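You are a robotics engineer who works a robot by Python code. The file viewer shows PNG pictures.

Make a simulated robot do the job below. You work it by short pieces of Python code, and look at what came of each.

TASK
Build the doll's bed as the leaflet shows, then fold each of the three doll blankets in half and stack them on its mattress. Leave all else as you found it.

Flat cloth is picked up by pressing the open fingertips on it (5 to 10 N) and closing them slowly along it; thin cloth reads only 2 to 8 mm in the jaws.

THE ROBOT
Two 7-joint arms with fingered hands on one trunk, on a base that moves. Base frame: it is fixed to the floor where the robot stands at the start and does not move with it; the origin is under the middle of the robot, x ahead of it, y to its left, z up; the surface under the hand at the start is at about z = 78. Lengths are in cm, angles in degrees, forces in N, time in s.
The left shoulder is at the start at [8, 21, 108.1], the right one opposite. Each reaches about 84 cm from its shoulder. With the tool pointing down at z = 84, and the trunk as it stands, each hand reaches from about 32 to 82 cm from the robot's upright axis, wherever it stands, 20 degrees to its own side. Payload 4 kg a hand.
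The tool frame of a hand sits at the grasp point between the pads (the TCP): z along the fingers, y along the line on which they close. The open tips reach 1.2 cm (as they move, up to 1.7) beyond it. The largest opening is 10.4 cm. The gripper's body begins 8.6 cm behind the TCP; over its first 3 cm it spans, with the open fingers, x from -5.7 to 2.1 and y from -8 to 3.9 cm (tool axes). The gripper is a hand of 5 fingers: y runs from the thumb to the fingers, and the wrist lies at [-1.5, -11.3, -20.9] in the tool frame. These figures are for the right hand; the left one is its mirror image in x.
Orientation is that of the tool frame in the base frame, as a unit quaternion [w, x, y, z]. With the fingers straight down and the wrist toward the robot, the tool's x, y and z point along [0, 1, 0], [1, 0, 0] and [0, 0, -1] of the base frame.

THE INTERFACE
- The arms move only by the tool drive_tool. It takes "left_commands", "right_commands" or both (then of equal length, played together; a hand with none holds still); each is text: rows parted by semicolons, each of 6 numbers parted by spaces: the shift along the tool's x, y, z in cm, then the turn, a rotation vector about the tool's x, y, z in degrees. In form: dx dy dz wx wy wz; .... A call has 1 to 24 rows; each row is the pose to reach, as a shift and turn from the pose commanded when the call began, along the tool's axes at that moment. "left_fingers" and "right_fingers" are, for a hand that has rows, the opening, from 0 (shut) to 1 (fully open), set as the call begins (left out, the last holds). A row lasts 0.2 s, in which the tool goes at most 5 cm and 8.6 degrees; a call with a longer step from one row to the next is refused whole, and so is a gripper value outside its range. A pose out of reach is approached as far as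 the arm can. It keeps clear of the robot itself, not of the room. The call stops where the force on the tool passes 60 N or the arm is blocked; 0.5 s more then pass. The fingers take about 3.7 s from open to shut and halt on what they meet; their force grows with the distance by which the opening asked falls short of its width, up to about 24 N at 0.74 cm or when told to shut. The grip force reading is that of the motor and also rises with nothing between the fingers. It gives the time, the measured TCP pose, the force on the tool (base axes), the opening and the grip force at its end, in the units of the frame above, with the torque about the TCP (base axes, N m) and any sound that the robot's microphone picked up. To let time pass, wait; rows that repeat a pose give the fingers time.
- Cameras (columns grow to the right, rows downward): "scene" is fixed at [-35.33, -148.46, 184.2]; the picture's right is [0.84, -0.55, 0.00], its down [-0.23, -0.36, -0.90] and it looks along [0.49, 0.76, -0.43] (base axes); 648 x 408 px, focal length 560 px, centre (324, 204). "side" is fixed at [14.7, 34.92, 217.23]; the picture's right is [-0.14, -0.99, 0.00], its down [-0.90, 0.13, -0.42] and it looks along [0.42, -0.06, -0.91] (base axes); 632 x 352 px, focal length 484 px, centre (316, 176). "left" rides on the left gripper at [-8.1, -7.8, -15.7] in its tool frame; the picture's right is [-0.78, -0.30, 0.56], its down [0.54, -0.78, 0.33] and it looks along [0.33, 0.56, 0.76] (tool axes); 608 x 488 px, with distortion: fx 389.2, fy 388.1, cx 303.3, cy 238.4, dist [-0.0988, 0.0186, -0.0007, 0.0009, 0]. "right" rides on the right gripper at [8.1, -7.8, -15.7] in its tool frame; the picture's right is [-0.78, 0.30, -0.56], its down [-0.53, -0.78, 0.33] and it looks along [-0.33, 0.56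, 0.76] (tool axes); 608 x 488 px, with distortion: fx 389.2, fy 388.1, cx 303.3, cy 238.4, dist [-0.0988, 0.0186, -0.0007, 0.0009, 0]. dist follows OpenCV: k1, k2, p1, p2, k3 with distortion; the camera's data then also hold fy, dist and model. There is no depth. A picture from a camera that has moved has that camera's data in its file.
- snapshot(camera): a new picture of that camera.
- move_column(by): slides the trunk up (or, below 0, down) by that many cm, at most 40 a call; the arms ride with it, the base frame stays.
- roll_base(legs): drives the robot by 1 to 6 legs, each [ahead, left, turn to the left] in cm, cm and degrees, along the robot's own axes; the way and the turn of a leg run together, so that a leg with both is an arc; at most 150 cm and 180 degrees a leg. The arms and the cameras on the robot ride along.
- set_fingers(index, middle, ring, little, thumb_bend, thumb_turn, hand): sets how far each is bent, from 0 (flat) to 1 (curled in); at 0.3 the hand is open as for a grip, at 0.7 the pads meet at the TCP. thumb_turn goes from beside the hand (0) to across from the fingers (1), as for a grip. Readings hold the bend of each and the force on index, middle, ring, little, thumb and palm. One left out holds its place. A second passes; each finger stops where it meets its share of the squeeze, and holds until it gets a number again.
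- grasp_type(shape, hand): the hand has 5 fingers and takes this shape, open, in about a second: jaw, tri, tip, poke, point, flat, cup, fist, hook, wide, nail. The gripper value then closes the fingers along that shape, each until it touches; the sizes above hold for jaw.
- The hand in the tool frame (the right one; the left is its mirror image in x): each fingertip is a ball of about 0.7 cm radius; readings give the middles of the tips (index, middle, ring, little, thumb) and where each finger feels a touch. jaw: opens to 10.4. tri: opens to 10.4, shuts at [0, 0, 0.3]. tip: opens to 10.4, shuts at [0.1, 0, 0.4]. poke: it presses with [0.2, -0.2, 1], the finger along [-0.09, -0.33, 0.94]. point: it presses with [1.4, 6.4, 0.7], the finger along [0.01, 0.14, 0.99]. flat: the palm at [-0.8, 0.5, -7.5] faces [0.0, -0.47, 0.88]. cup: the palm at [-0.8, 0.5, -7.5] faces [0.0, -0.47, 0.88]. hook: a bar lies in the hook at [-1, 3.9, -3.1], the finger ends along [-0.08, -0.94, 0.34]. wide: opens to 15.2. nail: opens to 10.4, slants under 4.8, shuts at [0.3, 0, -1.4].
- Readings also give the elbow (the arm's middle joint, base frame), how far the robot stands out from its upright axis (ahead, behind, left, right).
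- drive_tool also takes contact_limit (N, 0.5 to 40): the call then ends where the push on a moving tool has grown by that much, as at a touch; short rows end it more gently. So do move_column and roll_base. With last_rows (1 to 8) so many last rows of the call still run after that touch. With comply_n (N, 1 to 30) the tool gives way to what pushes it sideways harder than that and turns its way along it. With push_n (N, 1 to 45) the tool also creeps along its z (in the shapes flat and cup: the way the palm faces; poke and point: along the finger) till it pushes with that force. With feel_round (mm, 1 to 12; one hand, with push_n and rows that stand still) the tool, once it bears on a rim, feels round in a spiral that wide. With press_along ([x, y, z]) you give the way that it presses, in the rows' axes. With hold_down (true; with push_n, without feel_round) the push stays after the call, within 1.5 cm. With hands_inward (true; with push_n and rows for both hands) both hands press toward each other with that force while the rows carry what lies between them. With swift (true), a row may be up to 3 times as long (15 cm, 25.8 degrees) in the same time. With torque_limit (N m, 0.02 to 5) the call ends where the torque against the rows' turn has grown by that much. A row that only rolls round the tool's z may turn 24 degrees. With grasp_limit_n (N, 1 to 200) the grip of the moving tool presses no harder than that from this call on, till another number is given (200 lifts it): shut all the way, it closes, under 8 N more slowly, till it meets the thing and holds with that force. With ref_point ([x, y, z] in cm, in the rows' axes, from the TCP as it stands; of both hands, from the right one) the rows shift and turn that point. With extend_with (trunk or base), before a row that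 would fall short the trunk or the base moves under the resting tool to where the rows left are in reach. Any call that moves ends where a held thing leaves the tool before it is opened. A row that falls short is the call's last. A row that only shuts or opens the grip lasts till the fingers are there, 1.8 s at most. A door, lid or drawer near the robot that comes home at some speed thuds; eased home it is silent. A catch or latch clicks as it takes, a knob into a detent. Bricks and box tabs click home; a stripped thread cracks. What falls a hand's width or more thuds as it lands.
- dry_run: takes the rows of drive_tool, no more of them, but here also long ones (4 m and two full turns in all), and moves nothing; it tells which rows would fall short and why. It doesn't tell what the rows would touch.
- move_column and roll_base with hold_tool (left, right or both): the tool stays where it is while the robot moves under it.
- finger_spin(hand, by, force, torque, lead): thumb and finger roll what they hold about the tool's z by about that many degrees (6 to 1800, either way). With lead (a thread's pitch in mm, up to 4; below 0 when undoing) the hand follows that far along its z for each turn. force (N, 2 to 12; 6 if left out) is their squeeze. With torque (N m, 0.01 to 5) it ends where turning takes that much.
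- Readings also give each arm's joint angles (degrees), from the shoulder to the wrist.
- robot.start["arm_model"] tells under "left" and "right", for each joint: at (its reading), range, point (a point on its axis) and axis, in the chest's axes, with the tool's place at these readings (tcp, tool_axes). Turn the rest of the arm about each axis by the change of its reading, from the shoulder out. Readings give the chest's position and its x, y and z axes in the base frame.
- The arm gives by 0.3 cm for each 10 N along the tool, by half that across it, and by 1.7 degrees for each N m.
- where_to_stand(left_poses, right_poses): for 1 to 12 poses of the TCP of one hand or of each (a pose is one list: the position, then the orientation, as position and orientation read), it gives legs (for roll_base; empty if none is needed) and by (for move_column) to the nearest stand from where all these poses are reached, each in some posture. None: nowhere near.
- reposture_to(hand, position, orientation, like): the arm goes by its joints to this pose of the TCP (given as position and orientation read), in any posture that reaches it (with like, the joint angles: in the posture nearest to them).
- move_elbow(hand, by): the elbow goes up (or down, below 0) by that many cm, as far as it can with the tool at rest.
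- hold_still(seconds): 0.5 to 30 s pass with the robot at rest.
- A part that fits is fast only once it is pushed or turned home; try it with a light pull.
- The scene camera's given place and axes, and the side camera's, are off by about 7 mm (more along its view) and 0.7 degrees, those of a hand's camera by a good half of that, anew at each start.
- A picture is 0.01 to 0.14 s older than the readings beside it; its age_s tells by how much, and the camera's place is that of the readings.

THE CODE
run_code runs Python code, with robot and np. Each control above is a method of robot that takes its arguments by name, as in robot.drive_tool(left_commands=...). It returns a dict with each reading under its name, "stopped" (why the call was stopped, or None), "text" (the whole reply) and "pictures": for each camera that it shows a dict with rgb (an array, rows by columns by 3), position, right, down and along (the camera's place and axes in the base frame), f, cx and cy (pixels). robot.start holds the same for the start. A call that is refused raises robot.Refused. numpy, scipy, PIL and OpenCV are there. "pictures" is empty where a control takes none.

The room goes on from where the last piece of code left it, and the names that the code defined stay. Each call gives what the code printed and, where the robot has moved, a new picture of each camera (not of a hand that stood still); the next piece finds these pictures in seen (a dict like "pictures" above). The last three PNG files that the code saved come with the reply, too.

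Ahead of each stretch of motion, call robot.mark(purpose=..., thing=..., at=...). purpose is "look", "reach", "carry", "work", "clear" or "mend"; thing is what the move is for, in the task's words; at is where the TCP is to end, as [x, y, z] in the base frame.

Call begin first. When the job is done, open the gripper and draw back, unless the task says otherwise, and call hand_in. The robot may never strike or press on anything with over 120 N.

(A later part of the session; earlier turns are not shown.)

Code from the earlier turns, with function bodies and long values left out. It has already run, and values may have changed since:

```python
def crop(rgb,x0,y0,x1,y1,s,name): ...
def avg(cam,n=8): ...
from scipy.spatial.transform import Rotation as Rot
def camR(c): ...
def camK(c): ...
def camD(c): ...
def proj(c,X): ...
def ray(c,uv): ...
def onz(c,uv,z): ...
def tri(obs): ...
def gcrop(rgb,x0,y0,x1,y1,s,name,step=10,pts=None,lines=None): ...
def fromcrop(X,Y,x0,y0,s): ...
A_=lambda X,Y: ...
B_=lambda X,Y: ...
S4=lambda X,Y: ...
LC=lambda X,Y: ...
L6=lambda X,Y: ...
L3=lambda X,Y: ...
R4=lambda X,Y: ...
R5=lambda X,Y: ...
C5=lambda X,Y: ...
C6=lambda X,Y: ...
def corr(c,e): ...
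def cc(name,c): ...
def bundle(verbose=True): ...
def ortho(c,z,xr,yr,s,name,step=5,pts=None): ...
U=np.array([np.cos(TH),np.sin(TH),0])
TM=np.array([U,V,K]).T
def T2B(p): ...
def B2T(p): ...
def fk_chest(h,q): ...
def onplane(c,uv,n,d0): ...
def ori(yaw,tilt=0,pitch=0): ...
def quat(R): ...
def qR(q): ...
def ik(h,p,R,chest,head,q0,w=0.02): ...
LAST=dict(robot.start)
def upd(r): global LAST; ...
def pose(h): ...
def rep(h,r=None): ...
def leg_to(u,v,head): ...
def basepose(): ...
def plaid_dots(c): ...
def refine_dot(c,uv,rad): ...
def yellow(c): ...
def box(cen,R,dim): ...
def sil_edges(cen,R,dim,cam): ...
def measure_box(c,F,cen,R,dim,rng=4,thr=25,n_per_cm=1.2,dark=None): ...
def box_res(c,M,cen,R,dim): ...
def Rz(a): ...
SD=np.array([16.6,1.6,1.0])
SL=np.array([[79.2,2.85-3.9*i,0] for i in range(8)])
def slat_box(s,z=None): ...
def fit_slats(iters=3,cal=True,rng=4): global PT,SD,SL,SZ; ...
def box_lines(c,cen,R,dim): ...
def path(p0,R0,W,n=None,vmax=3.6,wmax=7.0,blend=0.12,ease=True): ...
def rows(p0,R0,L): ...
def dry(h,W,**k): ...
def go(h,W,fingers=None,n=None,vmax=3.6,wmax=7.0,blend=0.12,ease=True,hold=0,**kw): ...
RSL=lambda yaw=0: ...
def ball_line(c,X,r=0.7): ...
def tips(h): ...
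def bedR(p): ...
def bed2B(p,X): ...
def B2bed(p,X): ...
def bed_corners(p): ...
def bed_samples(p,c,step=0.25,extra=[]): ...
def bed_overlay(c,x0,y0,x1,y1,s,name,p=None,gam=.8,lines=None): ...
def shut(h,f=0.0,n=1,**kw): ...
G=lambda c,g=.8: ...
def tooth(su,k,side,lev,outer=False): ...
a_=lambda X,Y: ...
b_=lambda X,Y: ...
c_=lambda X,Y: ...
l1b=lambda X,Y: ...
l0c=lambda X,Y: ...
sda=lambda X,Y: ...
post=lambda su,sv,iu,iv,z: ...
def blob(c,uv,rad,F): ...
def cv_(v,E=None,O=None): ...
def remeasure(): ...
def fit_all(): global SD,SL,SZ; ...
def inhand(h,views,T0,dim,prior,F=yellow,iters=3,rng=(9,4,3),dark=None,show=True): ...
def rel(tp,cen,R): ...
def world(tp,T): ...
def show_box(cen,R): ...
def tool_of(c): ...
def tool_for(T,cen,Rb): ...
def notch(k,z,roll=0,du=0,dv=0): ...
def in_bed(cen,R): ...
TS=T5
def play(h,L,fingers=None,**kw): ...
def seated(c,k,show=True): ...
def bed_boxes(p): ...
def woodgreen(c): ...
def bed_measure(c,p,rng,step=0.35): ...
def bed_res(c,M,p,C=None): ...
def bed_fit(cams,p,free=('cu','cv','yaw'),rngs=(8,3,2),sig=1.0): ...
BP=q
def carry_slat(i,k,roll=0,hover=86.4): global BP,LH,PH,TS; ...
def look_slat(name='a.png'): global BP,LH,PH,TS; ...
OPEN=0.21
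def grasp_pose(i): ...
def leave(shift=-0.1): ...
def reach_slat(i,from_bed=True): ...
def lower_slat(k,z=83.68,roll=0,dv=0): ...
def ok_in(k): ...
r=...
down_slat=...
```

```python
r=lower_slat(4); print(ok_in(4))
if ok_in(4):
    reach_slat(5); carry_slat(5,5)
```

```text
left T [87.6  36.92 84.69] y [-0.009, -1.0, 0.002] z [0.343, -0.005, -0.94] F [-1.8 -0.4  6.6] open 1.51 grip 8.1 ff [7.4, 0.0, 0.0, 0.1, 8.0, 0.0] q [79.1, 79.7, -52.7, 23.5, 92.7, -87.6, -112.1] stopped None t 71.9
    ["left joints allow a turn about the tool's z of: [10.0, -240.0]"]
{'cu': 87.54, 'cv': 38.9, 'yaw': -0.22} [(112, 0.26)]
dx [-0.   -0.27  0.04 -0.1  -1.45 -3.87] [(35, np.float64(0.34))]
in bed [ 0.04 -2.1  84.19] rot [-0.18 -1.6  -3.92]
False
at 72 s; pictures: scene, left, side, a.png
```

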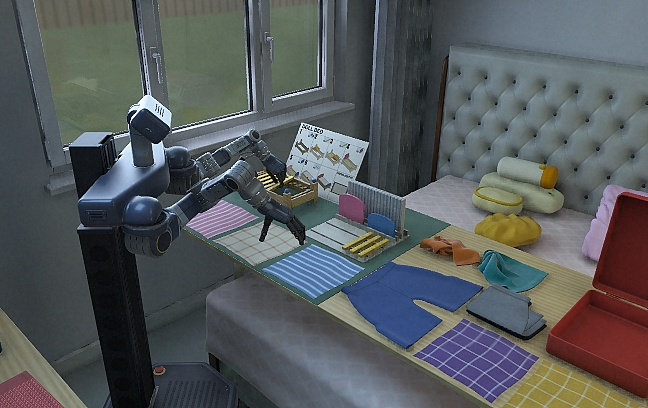

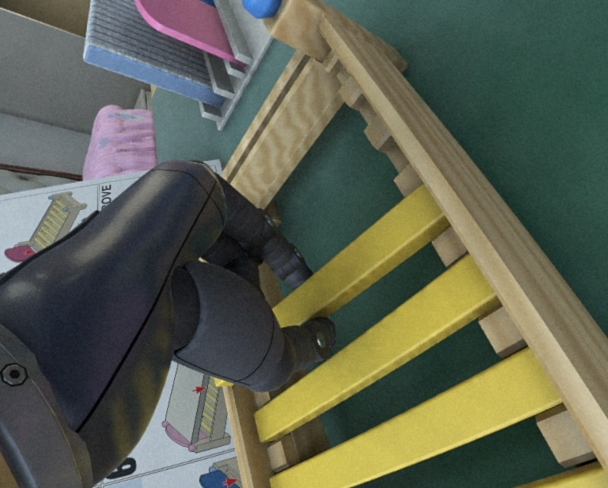

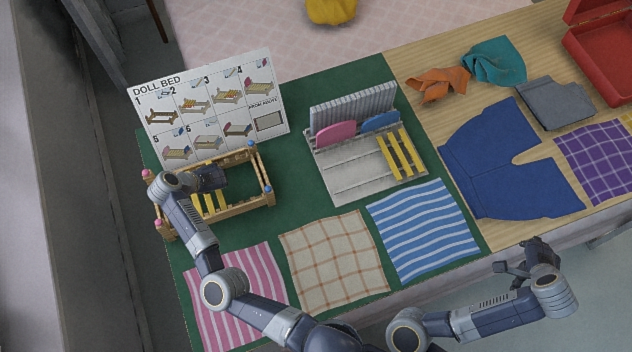

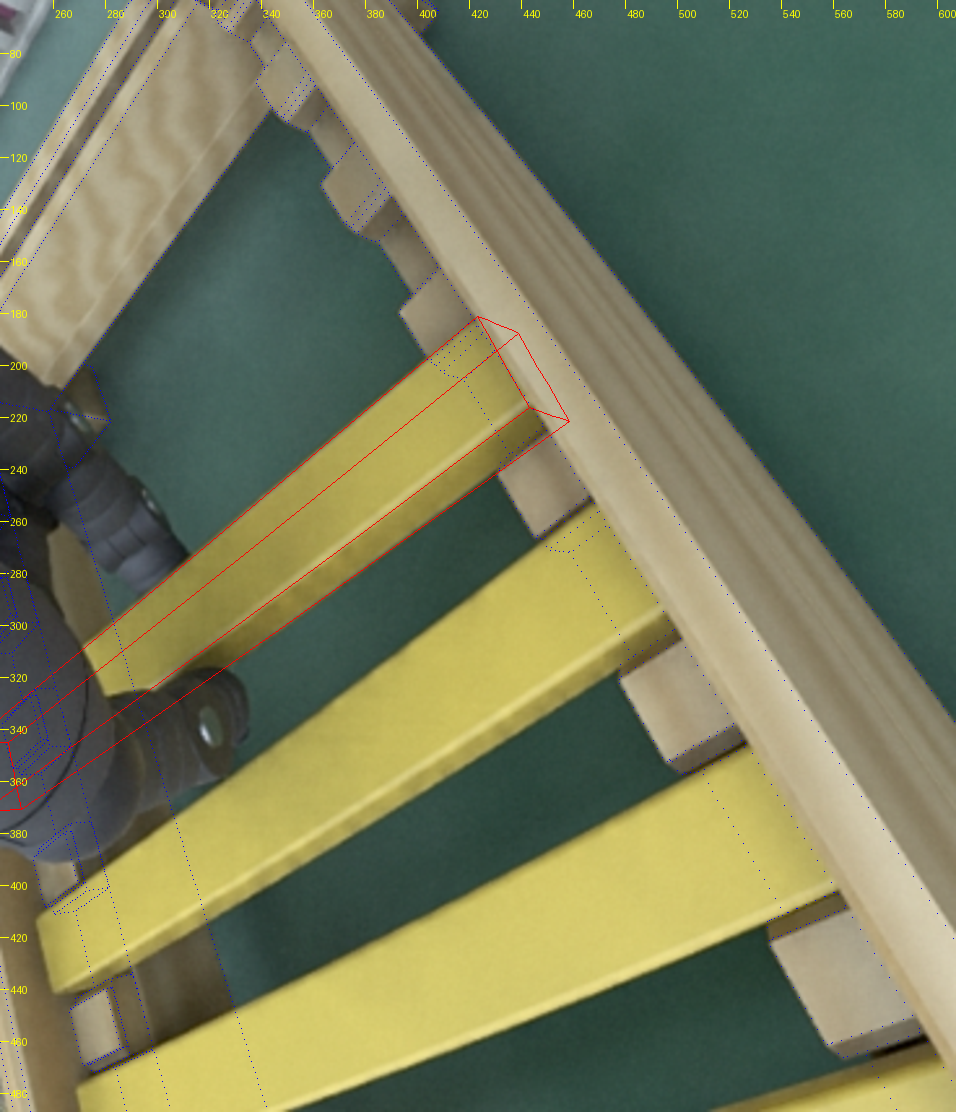

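```python
c=cc('left',LH)
sdx=avg('side',5); scx=avg('scene',5)
for pit in [-8]:
    cen,Rb=notch(4,84.6); Rb=Rb@Rot.from_rotvec([0,np.radians(pit),0]).as_matrix()
    T=inhand('left',[(c,PH,1.0),(cc('side',sdx),PH,1.0)],rel(PH,cen,Rb),SD,np.array([.1,.1,.3,5,4,2]),rng=(8,5,3)); in_bed(*world(PH,T))
cen,Rb=world(PH,T)
print('ends',B2bed(BP,[cen-Rb[:,0]*8.2,cen+Rb[:,0]*8.2]))
bed_overlay(c,190,160,480,450,4,'a.png',lines=box_lines(c,cen,Rb,SD))
gcrop(sdx['rgb'],170,150,250,230,11,'b.png',20,lines=box_lines(cc('side',sdx),cen,Rb,SD))
gcrop(scx['rgb'],245,150,320,210,12,'c.png',20)
print(LAST['left_fingertips'],LAST['left_touch'],LAST['left_ft_torque'])
```

```text
dx [ 0.06 -0.04  0.05 -2.2  -0.39  0.27] [(34, np.float64(0.12)), (31, np.float64(0.23))]
in bed [ 0.05 -1.81 84.65] rot [-2.22 -8.39  0.12]
ends [[-8.06 -1.85 83.46]
 [ 8.17 -1.77 85.85]]
[[-0.03, 1.22, 0.43], [0.81, -0.18, -5.8], [2.54, -0.43, -6.64], [3.67, -0.56, -7.03], [-0.02, -1.48, 0.22]] [[0.05, 0.96, 0.35], None, None, None, [0.06, -0.87, 0.16]] [0.26, -0.16, 0.0]
at 72 s; pictures: a.png, b.png, c.png
```

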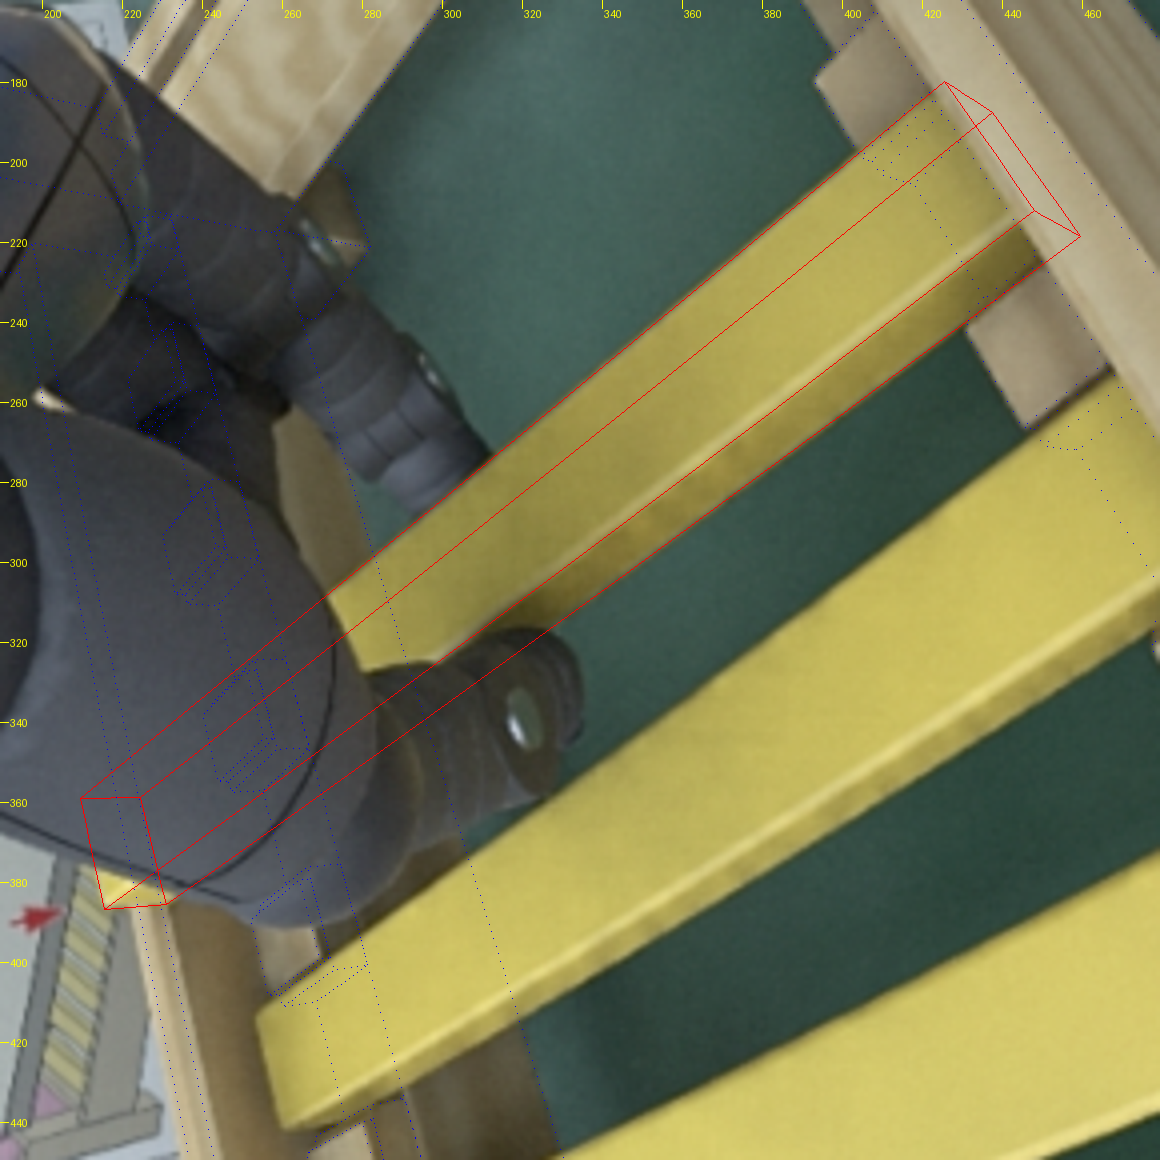

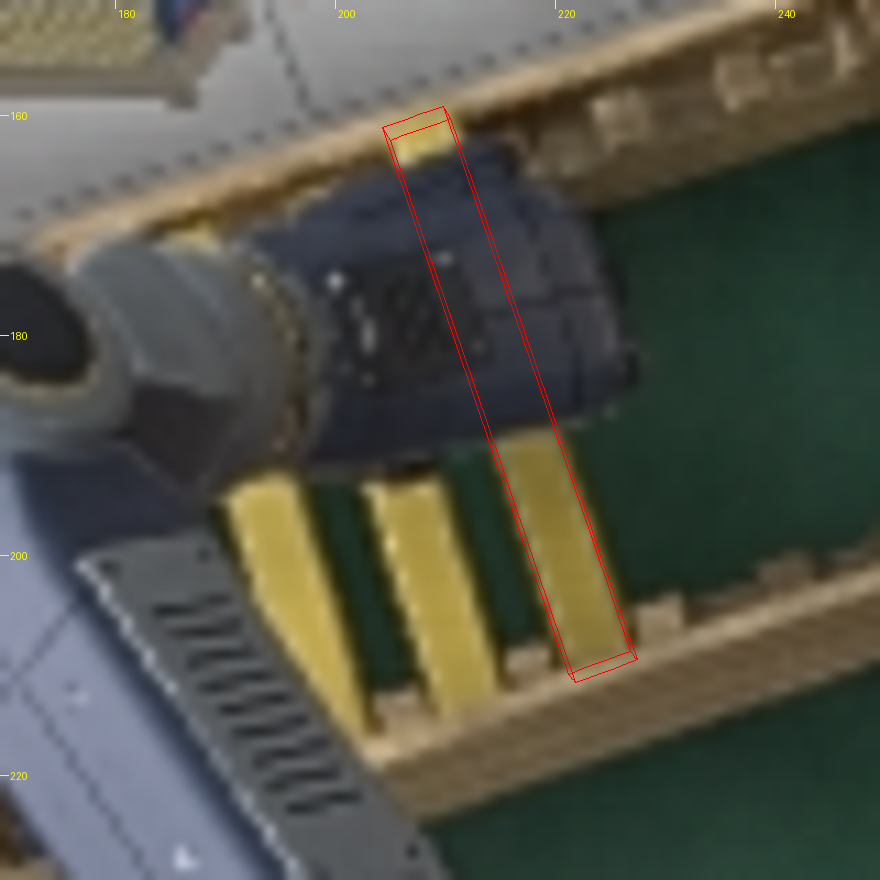

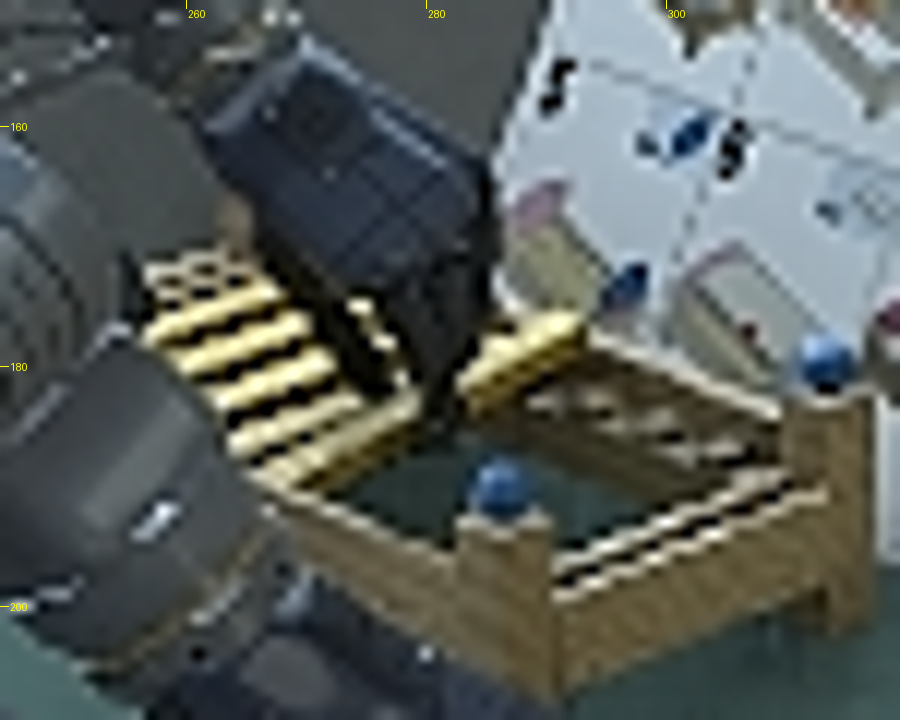

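```python
robot.mark(purpose='mend',thing='fifth slat',at=T2B([87.4,36.95,83.9]).tolist())
def nudge(h,D,fingers=None,**kw):
    p0,R0=pose(h); return play(h,[(p0+T2B(d),R0) for d in D],fingers,**kw)
TS=T
r=nudge('left',[[-.12,0,.25],[-.24,0,.3],[-.24,0,.15],[-.22,0,0],[-.2,0,-.15],[-.2,0,-.25]],contact_limit=9)
def look_wide(k,pitches=(0,-4,-8)):
    global TS,BP,PH,LH
    LH=avg('left',5); PH=pose('left'); c=cc('left',LH); BP=bed_fit([c],BP); s_=cc('side',avg('side',4))
    for pit in pitches:
        cen,Rb=notch(k,83.55-np.radians(pit)*8); Rb=Rb@Rot.from_rotvec([0,np.radians(pit),0]).as_matrix()
        T=inhand('left',[(c,PH,1.0),(s_,PH,1.0)],rel(PH,cen,Rb),SD,np.array([.1,.1,.3,5,4,2]),rng=(8,5,3)); in_bed(*world(PH,T))
    TS=T; bed_overlay(c,190,160,480,450,4,'a.png',lines=box_lines(c,*world(PH,T),SD))
look_wide(4,(-8,0,-3))
```

```text
left T [87.4  36.94 83.92] y [-0.006, -1.0, 0.001] z [0.335, -0.003, -0.942] F [ 1.1 -0.1 -0.1] open 1.48 grip 8.2 ff [6.9, 0.0, 0.0, 0.1, 6.9, 0.0] q [79.6, 78.8, -52.7, 24.6, 92.3, -87.4, -111.8] stopped None t 73.5
{'cu': 87.53, 'cv': 38.91, 'yaw': -0.24} [(112, 0.25)]
dx [ 0.55  0.17 -0.59 -2.07  1.58  3.11] [(31, np.float64(0.32)), (28, np.float64(0.73))]
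in bed [ 0.63 -1.6  84.16] rot [-2.28 -6.42  2.96]
dx [-0.   -0.06  0.24 -3.83 -1.95  0.19] [(31, np.float64(0.08)), (24, np.float64(0.16))]
in bed [-0.   -1.83 83.79] rot [-3.83 -1.95  0.19]
dx [ 0.   -0.04 -0.15 -4.04  0.66  0.51] [(31, np.float64(0.09)), (25, np.float64(0.17))]
in bed [ 0.01 -1.81 83.82] rot [-4.05 -2.34  0.41]
at 73 s; pictures: scene, left, side, a.png
```

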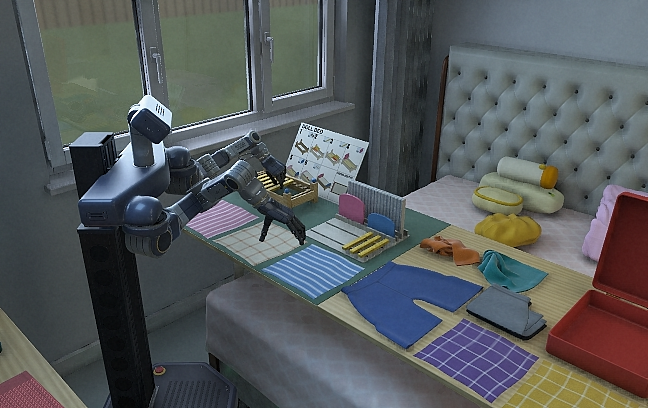

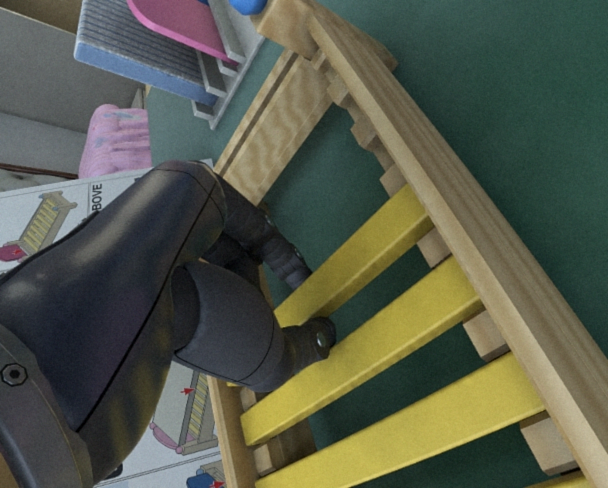

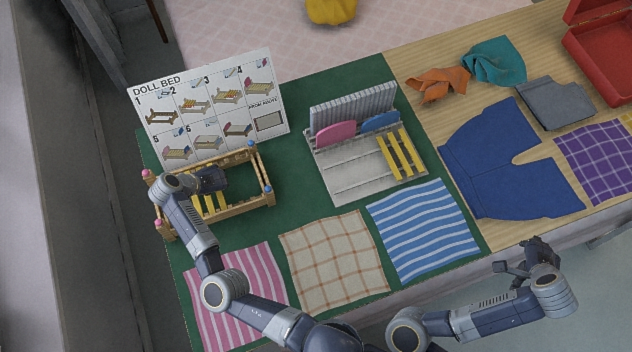

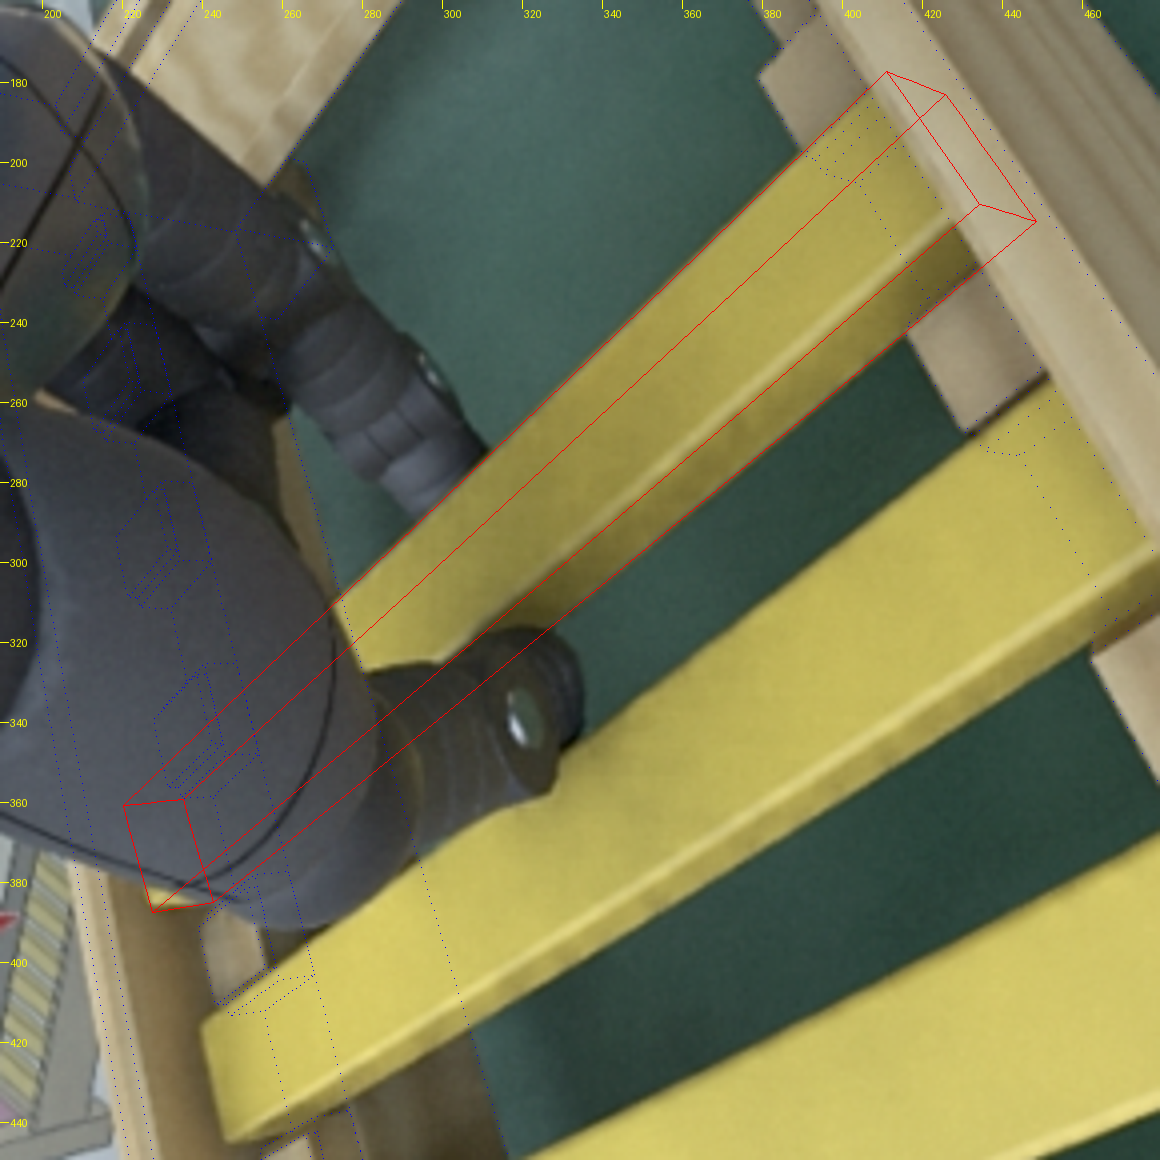

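```python
g,R=grasp_pose(5)
robot.mark(purpose='reach',thing='sixth slat',at=g.tolist())
p0,R0=pose('left'); pt=B2T(p0)
L=[(T2B(pt+d),R0) for d in ([0,-.1,.03],[0,-.15,.08],[0,-.15,.15])]
L+=path(L[-1][0],R0,[(T2B(pt+[0,-.15,3.2]),R0),(T2B([87.1,32.5,91.5]),R)],n=5,ease=False)
r=play('left',L,OPEN)
la=avg('left',5); c=cc('left',la); BP=bed_fit([c],BP)
for k in [3,4]: seated(c,k)
bed_overlay(c,240,150,608,488,3,'a.png',lines=box_lines(c,*notch(4,83.58),SD))
```

```text
left T [87.1  32.48 91.62] y [-0.006, -1.0, -0.001] z [0.349, -0.001, -0.937] F [ 0.7 -0.3 -1.8] open 2.41 grip 0.1 ff [0.0, 0.0, 0.1, 0.1, 0.0, 0.1] q [80.9, 82.8, -53.5, 37.6, 94.4, -89.1, -97.7] stopped None t 75.5
{'cu': 87.56, 'cv': 38.9, 'yaw': -0.28} [(151, 0.21)]
dx [ 0.    0.    0.74 -0.06  0.08 -0.01] [(52, np.float64(0.12))]
in bed [ 0.    1.77 84.29] rot [-0.06  0.08 -0.01]
dx [ 0.01  0.03  0.07  1.93 -0.09  0.39] [(63, np.float64(0.2))]
in bed [ 0.01 -1.74 83.62] rot [ 1.93 -0.09  0.39]
at 75 s; pictures: scene, left, side, a.png
```

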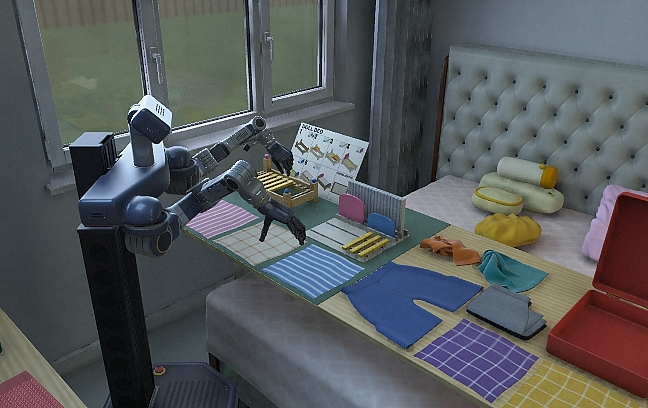

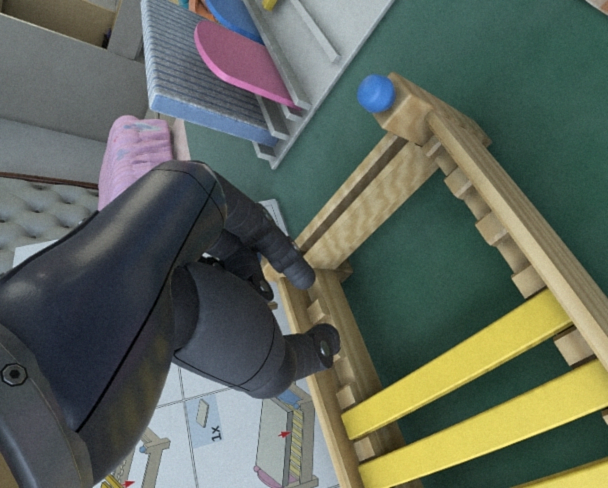

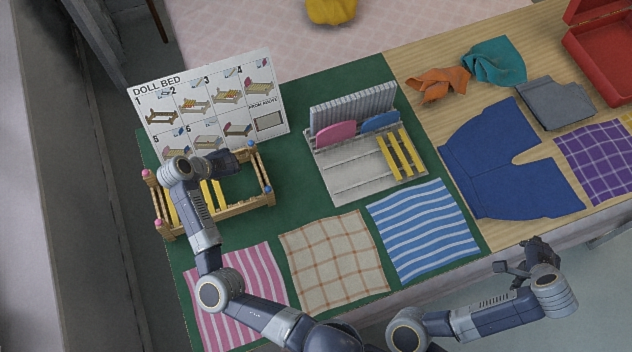

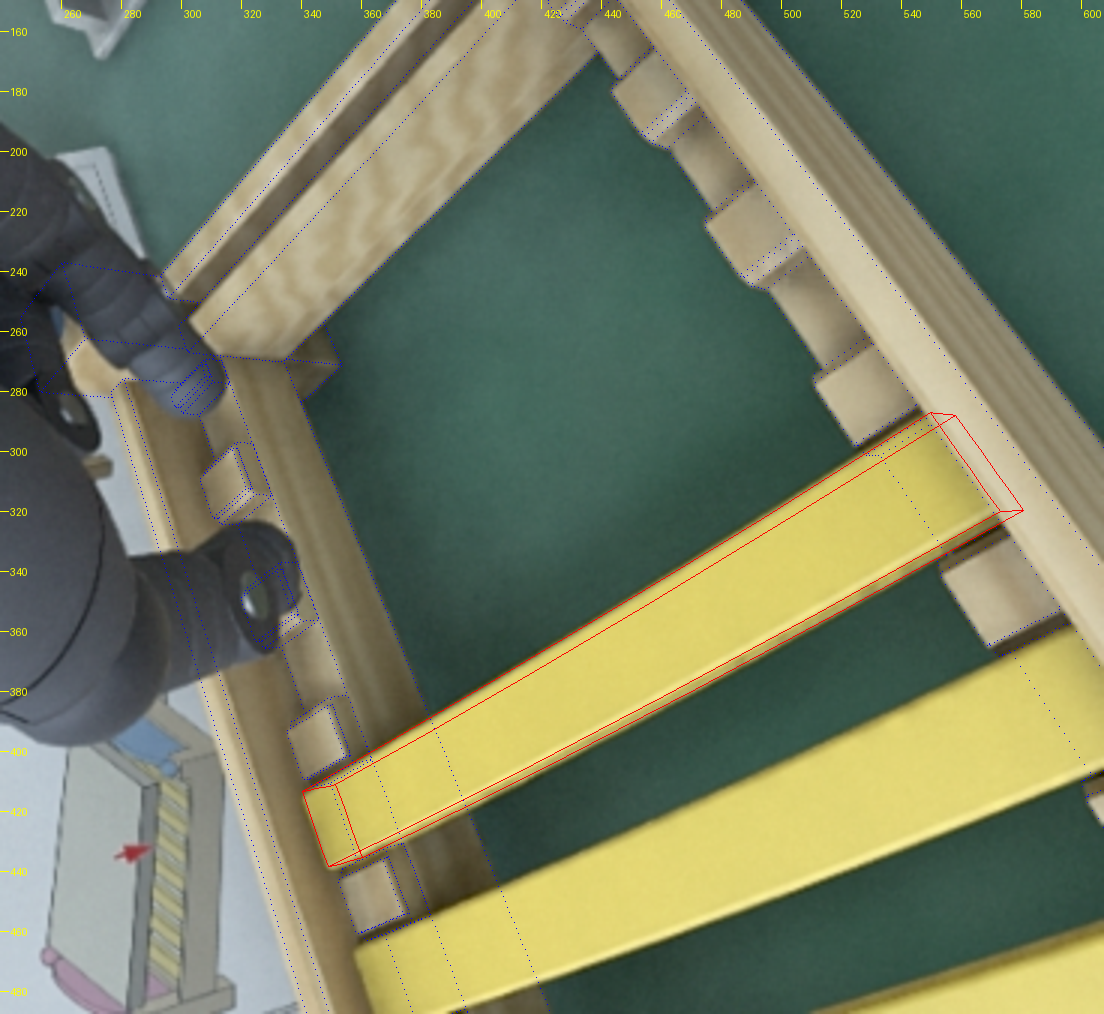

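```python
p0,R0=pose('left')
play('left',path(p0,R0,[(T2B([84.5,20,92.5]),R),(T2B([79.3,4,87.5]),R),(g+[0,0,2.6],R)],vmax=4.2,blend=.07))
down_slat(5); carry_slat(5,5)
```

```text
left T [ 78.89 -16.7   83.14] y [-0.007, -1.0, 0.004] z [0.34, -0.006, -0.94] F [ 1.8  0.7 -1.9] open 2.41 grip 0.1 ff [0.1, 0.0, 0.0, 0.0, 0.0, 0.0] q [34.2, 74.8, -67.7, 49.7, 72.0, -55.3, -43.3] stopped None t 79.0
dx [-0.09  0.06 -0.   -0.   -0.   -0.05] [(50, np.float64(0.12))]
slat [ 79.02 -16.54  -0.32]
left T [ 79.08 -16.61  80.43] y [-0.008, -1.0, -0.002] z [0.343, -0.001, -0.939] F [ 1.3 -1.9 -0.2] open 2.41 grip 0.0 ff [0.1, 0.0, 0.0, 0.1, 0.1, 0.0] q [33.6, 72.2, -67.9, 48.0, 71.0, -52.9, -45.0] stopped None t 80.1
    ["left joints allow a turn about the tool's z of: [30.0, -130.0]"]
left T [ 79.07 -16.59  80.43] y [-0.006, -1.0, -0.002] z [0.341, -0.0, -0.94] F [ 1.4 -1.5 -0.2] open 1.62 grip 8.0 ff [6.4, 0.0, 0.0, 0.1, 6.4, 0.0] q [33.7, 72.2, -67.9, 48.0, 71.0, -52.9, -45.0] stopped None t 81.4
   tips [-0.13, 1.25, 0.41] [0.03, -1.59, 0.29]
dx [-0.04  0.18 -0.    0.02  0.01 -0.78] [(43, np.float64(0.16))]
centre [ 78.99 -16.31  79.96] rot(u,v,z) [ 0.02  0.01 -2.1 ]
left T [87.57 33.36 86.89] y [0.025, -1.0, -0.005] z [0.34, 0.013, -0.94] F [-0.6  0.2 -2.6] open 1.59 grip 7.8 ff [6.7, 0.1, 0.0, 0.0, 6.6, 0.0] q [80.9, 78.8, -55.0, 35.9, 93.1, -85.2, -100.3] stopped None t 85.2
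    ["left joints allow a turn about the tool's z of: [20.0, -240.0]"]
{'cu': 87.55, 'cv': 38.87, 'yaw': -0.26} [(102, 0.28)]
dx [-0.03 -0.01  0.01 -0.13 -0.06  2.49] [(44, np.float64(0.16))]
in bed [-0.08 -5.24 86.43] rot [0.04 0.01 2.44]
at 85 s; pictures: scene, left, side, a.png
```

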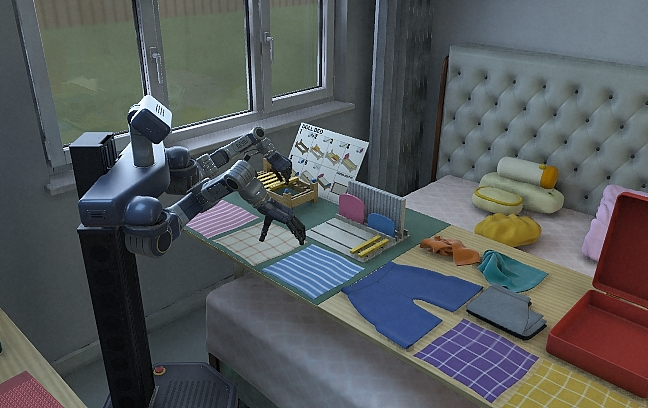

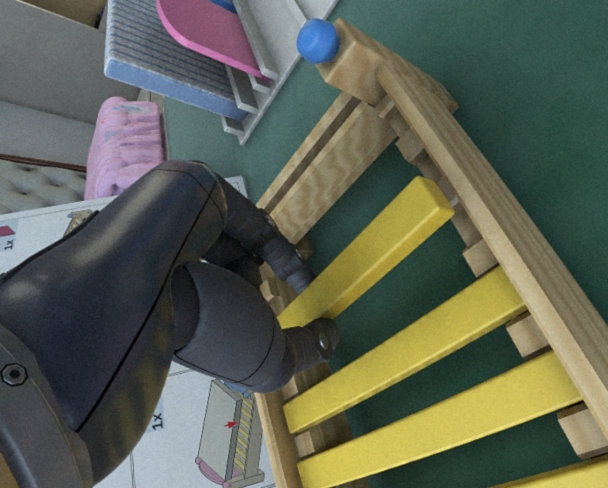

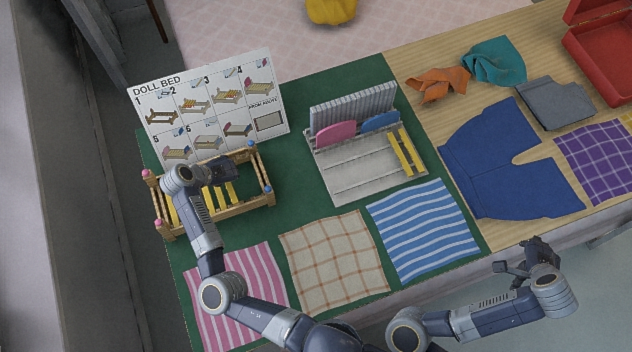

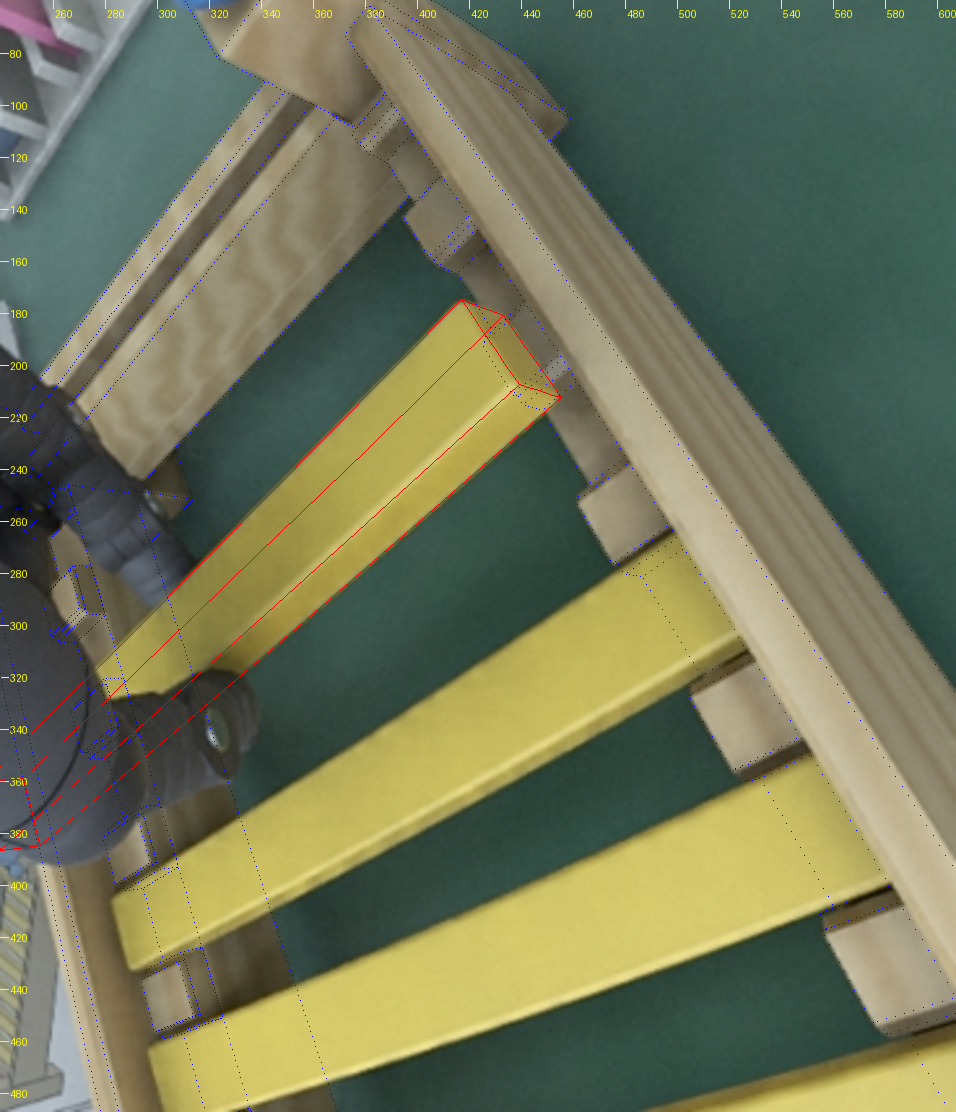

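```python
def lower_slat(k,z=83.68,roll=0,dv=0,du=-.08):
    p0,R0=pose('left'); L=[tool_for(TS,*notch(k,zz,roll,dv=dv,du=du)) for zz in [86.2,85.95,85.6,85.2,84.75,84.3,max(z+.2,83.9),z] if zz>=z]
    r=play('left',L,contact_limit=9); look_slat(); return r
r=lower_slat(5); print(ok_in(5))
if ok_in(5):
    reach_slat(6); carry_slat(6,6)
```

```text
left T [87.5  33.28 84.12] y [-0.012, -1.0, -0.003] z [0.341, -0.001, -0.94] F [-0.5 -0.7 -1.4] open 1.59 grip 8.5 ff [6.6, 0.0, 0.0, 0.0, 6.6, 0.0] q [79.9, 76.6, -54.6, 33.3, 92.5, -84.8, -105.2] stopped None t 87.2
{'cu': 87.53, 'cv': 38.89, 'yaw': -0.19} [(89, 0.24)]
dx [ 0.    0.01 -0.01  0.02  0.03 -0.15] [(34, np.float64(0.16))]
in bed [-0.13 -5.34 83.65] rot [-0.04 -0.02  0.08]
True
left T [ 78.91 -20.67  83.22] y [-0.013, -1.0, 0.001] z [0.343, -0.005, -0.939] F [ 0.2 -1.6 -1.1] open 2.17 grip 0.0 ff [0.0, 0.1, 0.1, 0.0, 0.1, 0.0] q [26.1, 77.2, -67.2, 39.7, 73.5, -53.4, -45.2] stopped None t 91.7
dx [-0.1   0.08 -0.    0.   -0.   -0.  ] [(51, np.float64(0.15))]
slat [ 79.01 -20.44  -0.35]
left T [ 78.96 -20.46  80.44] y [-0.004, -1.0, 0.0] z [0.341, -0.002, -0.94] F [-0.7 -1.6 -0.1] open 2.17 grip 0.1 ff [0.0, 0.1, 0.0, 0.0, 0.0, 0.0] q [25.9, 74.4, -67.2, 38.8, 72.4, -50.8, -46.0] stopped None t 92.9
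    ["left joints allow a turn about the tool's z of: [20.0, -120.0]"]
left T [ 78.97 -20.47  80.45] y [-0.002, -1.0, 0.001] z [0.341, -0.001, -0.94] F [-0.5 -1.5  0.9] open 1.42 grip 8.6 ff [6.8, 0.0, 0.0, 0.0, 6.7, 0.1] q [25.8, 74.4, -67.2, 38.6, 72.4, -50.8, -46.1] stopped None t 94.0
   tips [-0.06, 1.27, 0.44] [0.08, -1.51, 0.32]
dx [-0.03  0.07 -0.01 -0.01 -0.04  0.46] [(43, np.float64(0.13))]
centre [ 78.97 -20.32  79.95] rot(u,v,z) [-0.01 -0.04 -0.89]
left T [87.57 29.95 86.89] y [0.011, -1.0, -0.003] z [0.34, 0.007, -0.941] F [ 0.3 -2.  -0.5] open 1.33 grip 7.9 ff [7.0, 0.0, 0.0, 0.0, 7.0, 0.1] q [79.3, 76.9, -53.9, 40.6, 90.9, -84.0, -96.1] stopped None t 97.9
    ["left joints allow a turn about the tool's z of: [30.0, -240.0]"]
{'cu': 87.53, 'cv': 38.89, 'yaw': -0.2} [(61, 0.22)]
dx [-0.02  0.03 -0.04  0.27 -0.23  1.02] [(42, np.float64(0.19))]
in bed [ 0.05 -8.77 86.35] rot [ 0.49 -0.21  1.08]
at 98 s; pictures: scene, left, side, a.png
```

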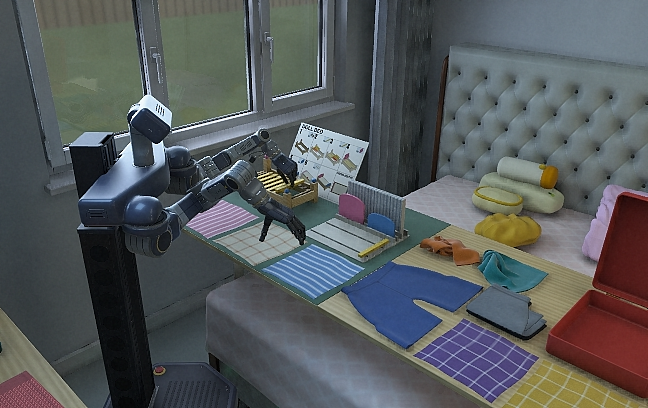

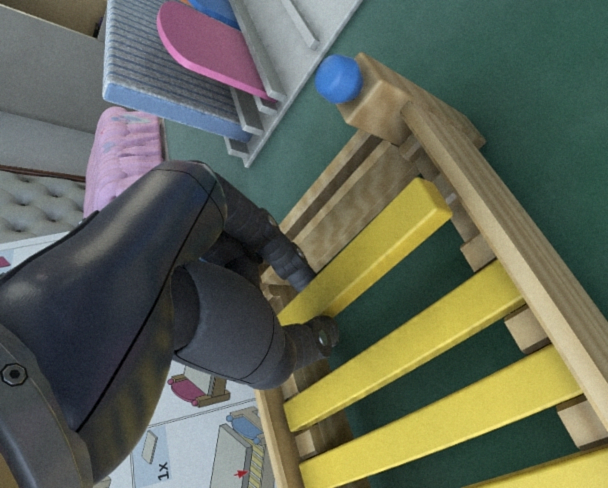

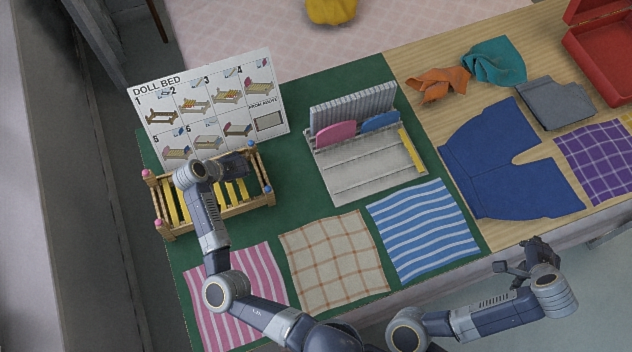

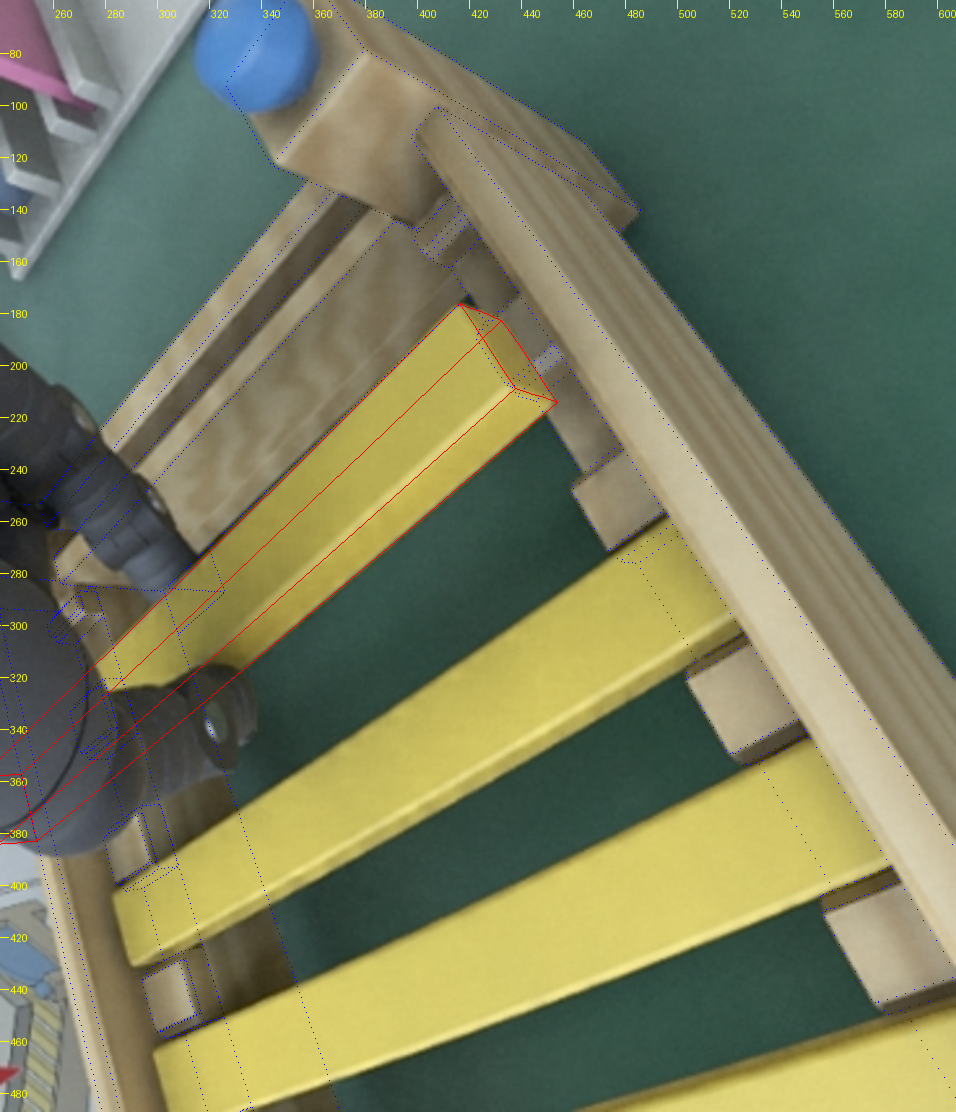

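```python
r=lower_slat(6,du=-.04); print(ok_in(6))
gp_old=grasp_pose
def grasp_pose(i):
    s=SL[i]
    if i==7: return T2B([s[0]-.03,s[1]-.08,80.58]),Rot.from_rotvec(U*np.radians(-3)).as_matrix()@RSL(s[2])
    return gp_old(i)
if ok_in(6):
    reach_slat(7); carry_slat(7,7,roll=-8)
```

```text
left T [87.42 29.85 84.19] y [-0.003, -1.0, 0.006] z [0.338, -0.007, -0.941] F [-0.7 -0.8  0.5] open 1.33 grip 8.1 ff [7.0, 0.0, 0.1, 0.1, 7.0, 0.0] q [79.4, 74.9, -55.7, 39.3, 92.4, -82.3, -99.3] stopped None t 100.0
{'cu': 87.53, 'cv': 38.91, 'yaw': -0.16} [(60, 0.18)]
dx [-0.   -0.01  0.01 -0.03  0.03 -0.08] [(34, np.float64(0.16))]
in bed [-0.1  -8.9  83.66] rot [-0.1  -0.1   0.15]
True
left T [ 78.78 -24.56  83.38] y [-0.013, -0.999, 0.052] z [0.341, -0.053, -0.939] F [-2.2 -0.3 -0.6] open 2.15 grip 0.1 ff [0.0, 0.1, 0.1, 0.1, 0.0, 0.0] q [19.1, 77.9, -63.1, 30.6, 74.2, -50.0, -48.9] stopped None t 104.7
dx [-0.14  0.1  -0.   -0.   -0.01  0.13] [(51, np.float64(0.25))]
slat [ 78.98 -24.33  -0.31]
left T [ 78.93 -24.44  80.57] y [-0.005, -0.999, 0.053] z [0.341, -0.052, -0.939] F [-1.6  0.8 -0.7] open 2.15 grip 0.1 ff [0.1, 0.0, 0.1, 0.0, 0.0, 0.1] q [18.4, 75.4, -62.6, 28.7, 73.8, -47.3, -50.6] stopped None t 106.1
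    ["left joints allow a turn about the tool's z of: [10.0, -100.0]"]
left T [ 78.95 -24.4   80.54] y [-0.005, -0.999, 0.053] z [0.341, -0.052, -0.939] F [-1.6  0.3 -0.9] open 1.54 grip 8.0 ff [7.5, 0.0, 0.0, 0.0, 7.5, 0.0] q [18.4, 75.3, -62.6, 28.7, 73.7, -47.3, -50.5] stopped None t 107.2
   tips [-0.08, 1.3, 0.4] [0.01, -1.5, 0.16]
dx [-0.03  0.02 -0.   -0.11  0.03 -0.03] [(43, np.float64(0.15))]
centre [ 78.96 -24.27  79.96] rot(u,v,z) [-0.11  0.03 -1.34]
left T [79.35  5.56 89.35] y [-0.006, -0.998, 0.058] z [0.344, -0.056, -0.937] F [-0.6  0.4 -0.9] open 0.0 grip 3.1 ff [0.0, 0.0, 0.0, 0.1, 0.0, 0.0] q [70.7, 71.2, -62.2, 77.0, 82.4, -70.3, -54.8] stopped stopped in row 10 (left hand): the held thing left the tool; the commanded pose is now the measured one t 109.6
    ["left joints allow a turn about the tool's z of: [120.0, -140.0]", 'stopped in row 10 (left hand): the held thing left the tool; the commanded pose is now the measured one']
{'cu': 87.53, 'cv': 38.91, 'yaw': -0.16} [(0, 0)]
dx [-0.01 -0.   -0.01 -0.01  5.93 -1.06] [(3, np.float64(1.0))]
in bed [ -8.08 -33.24  88.76] rot [-0.3   5.75 -2.3 ]
at 110 s; pictures: scene, left, side, a.png
```

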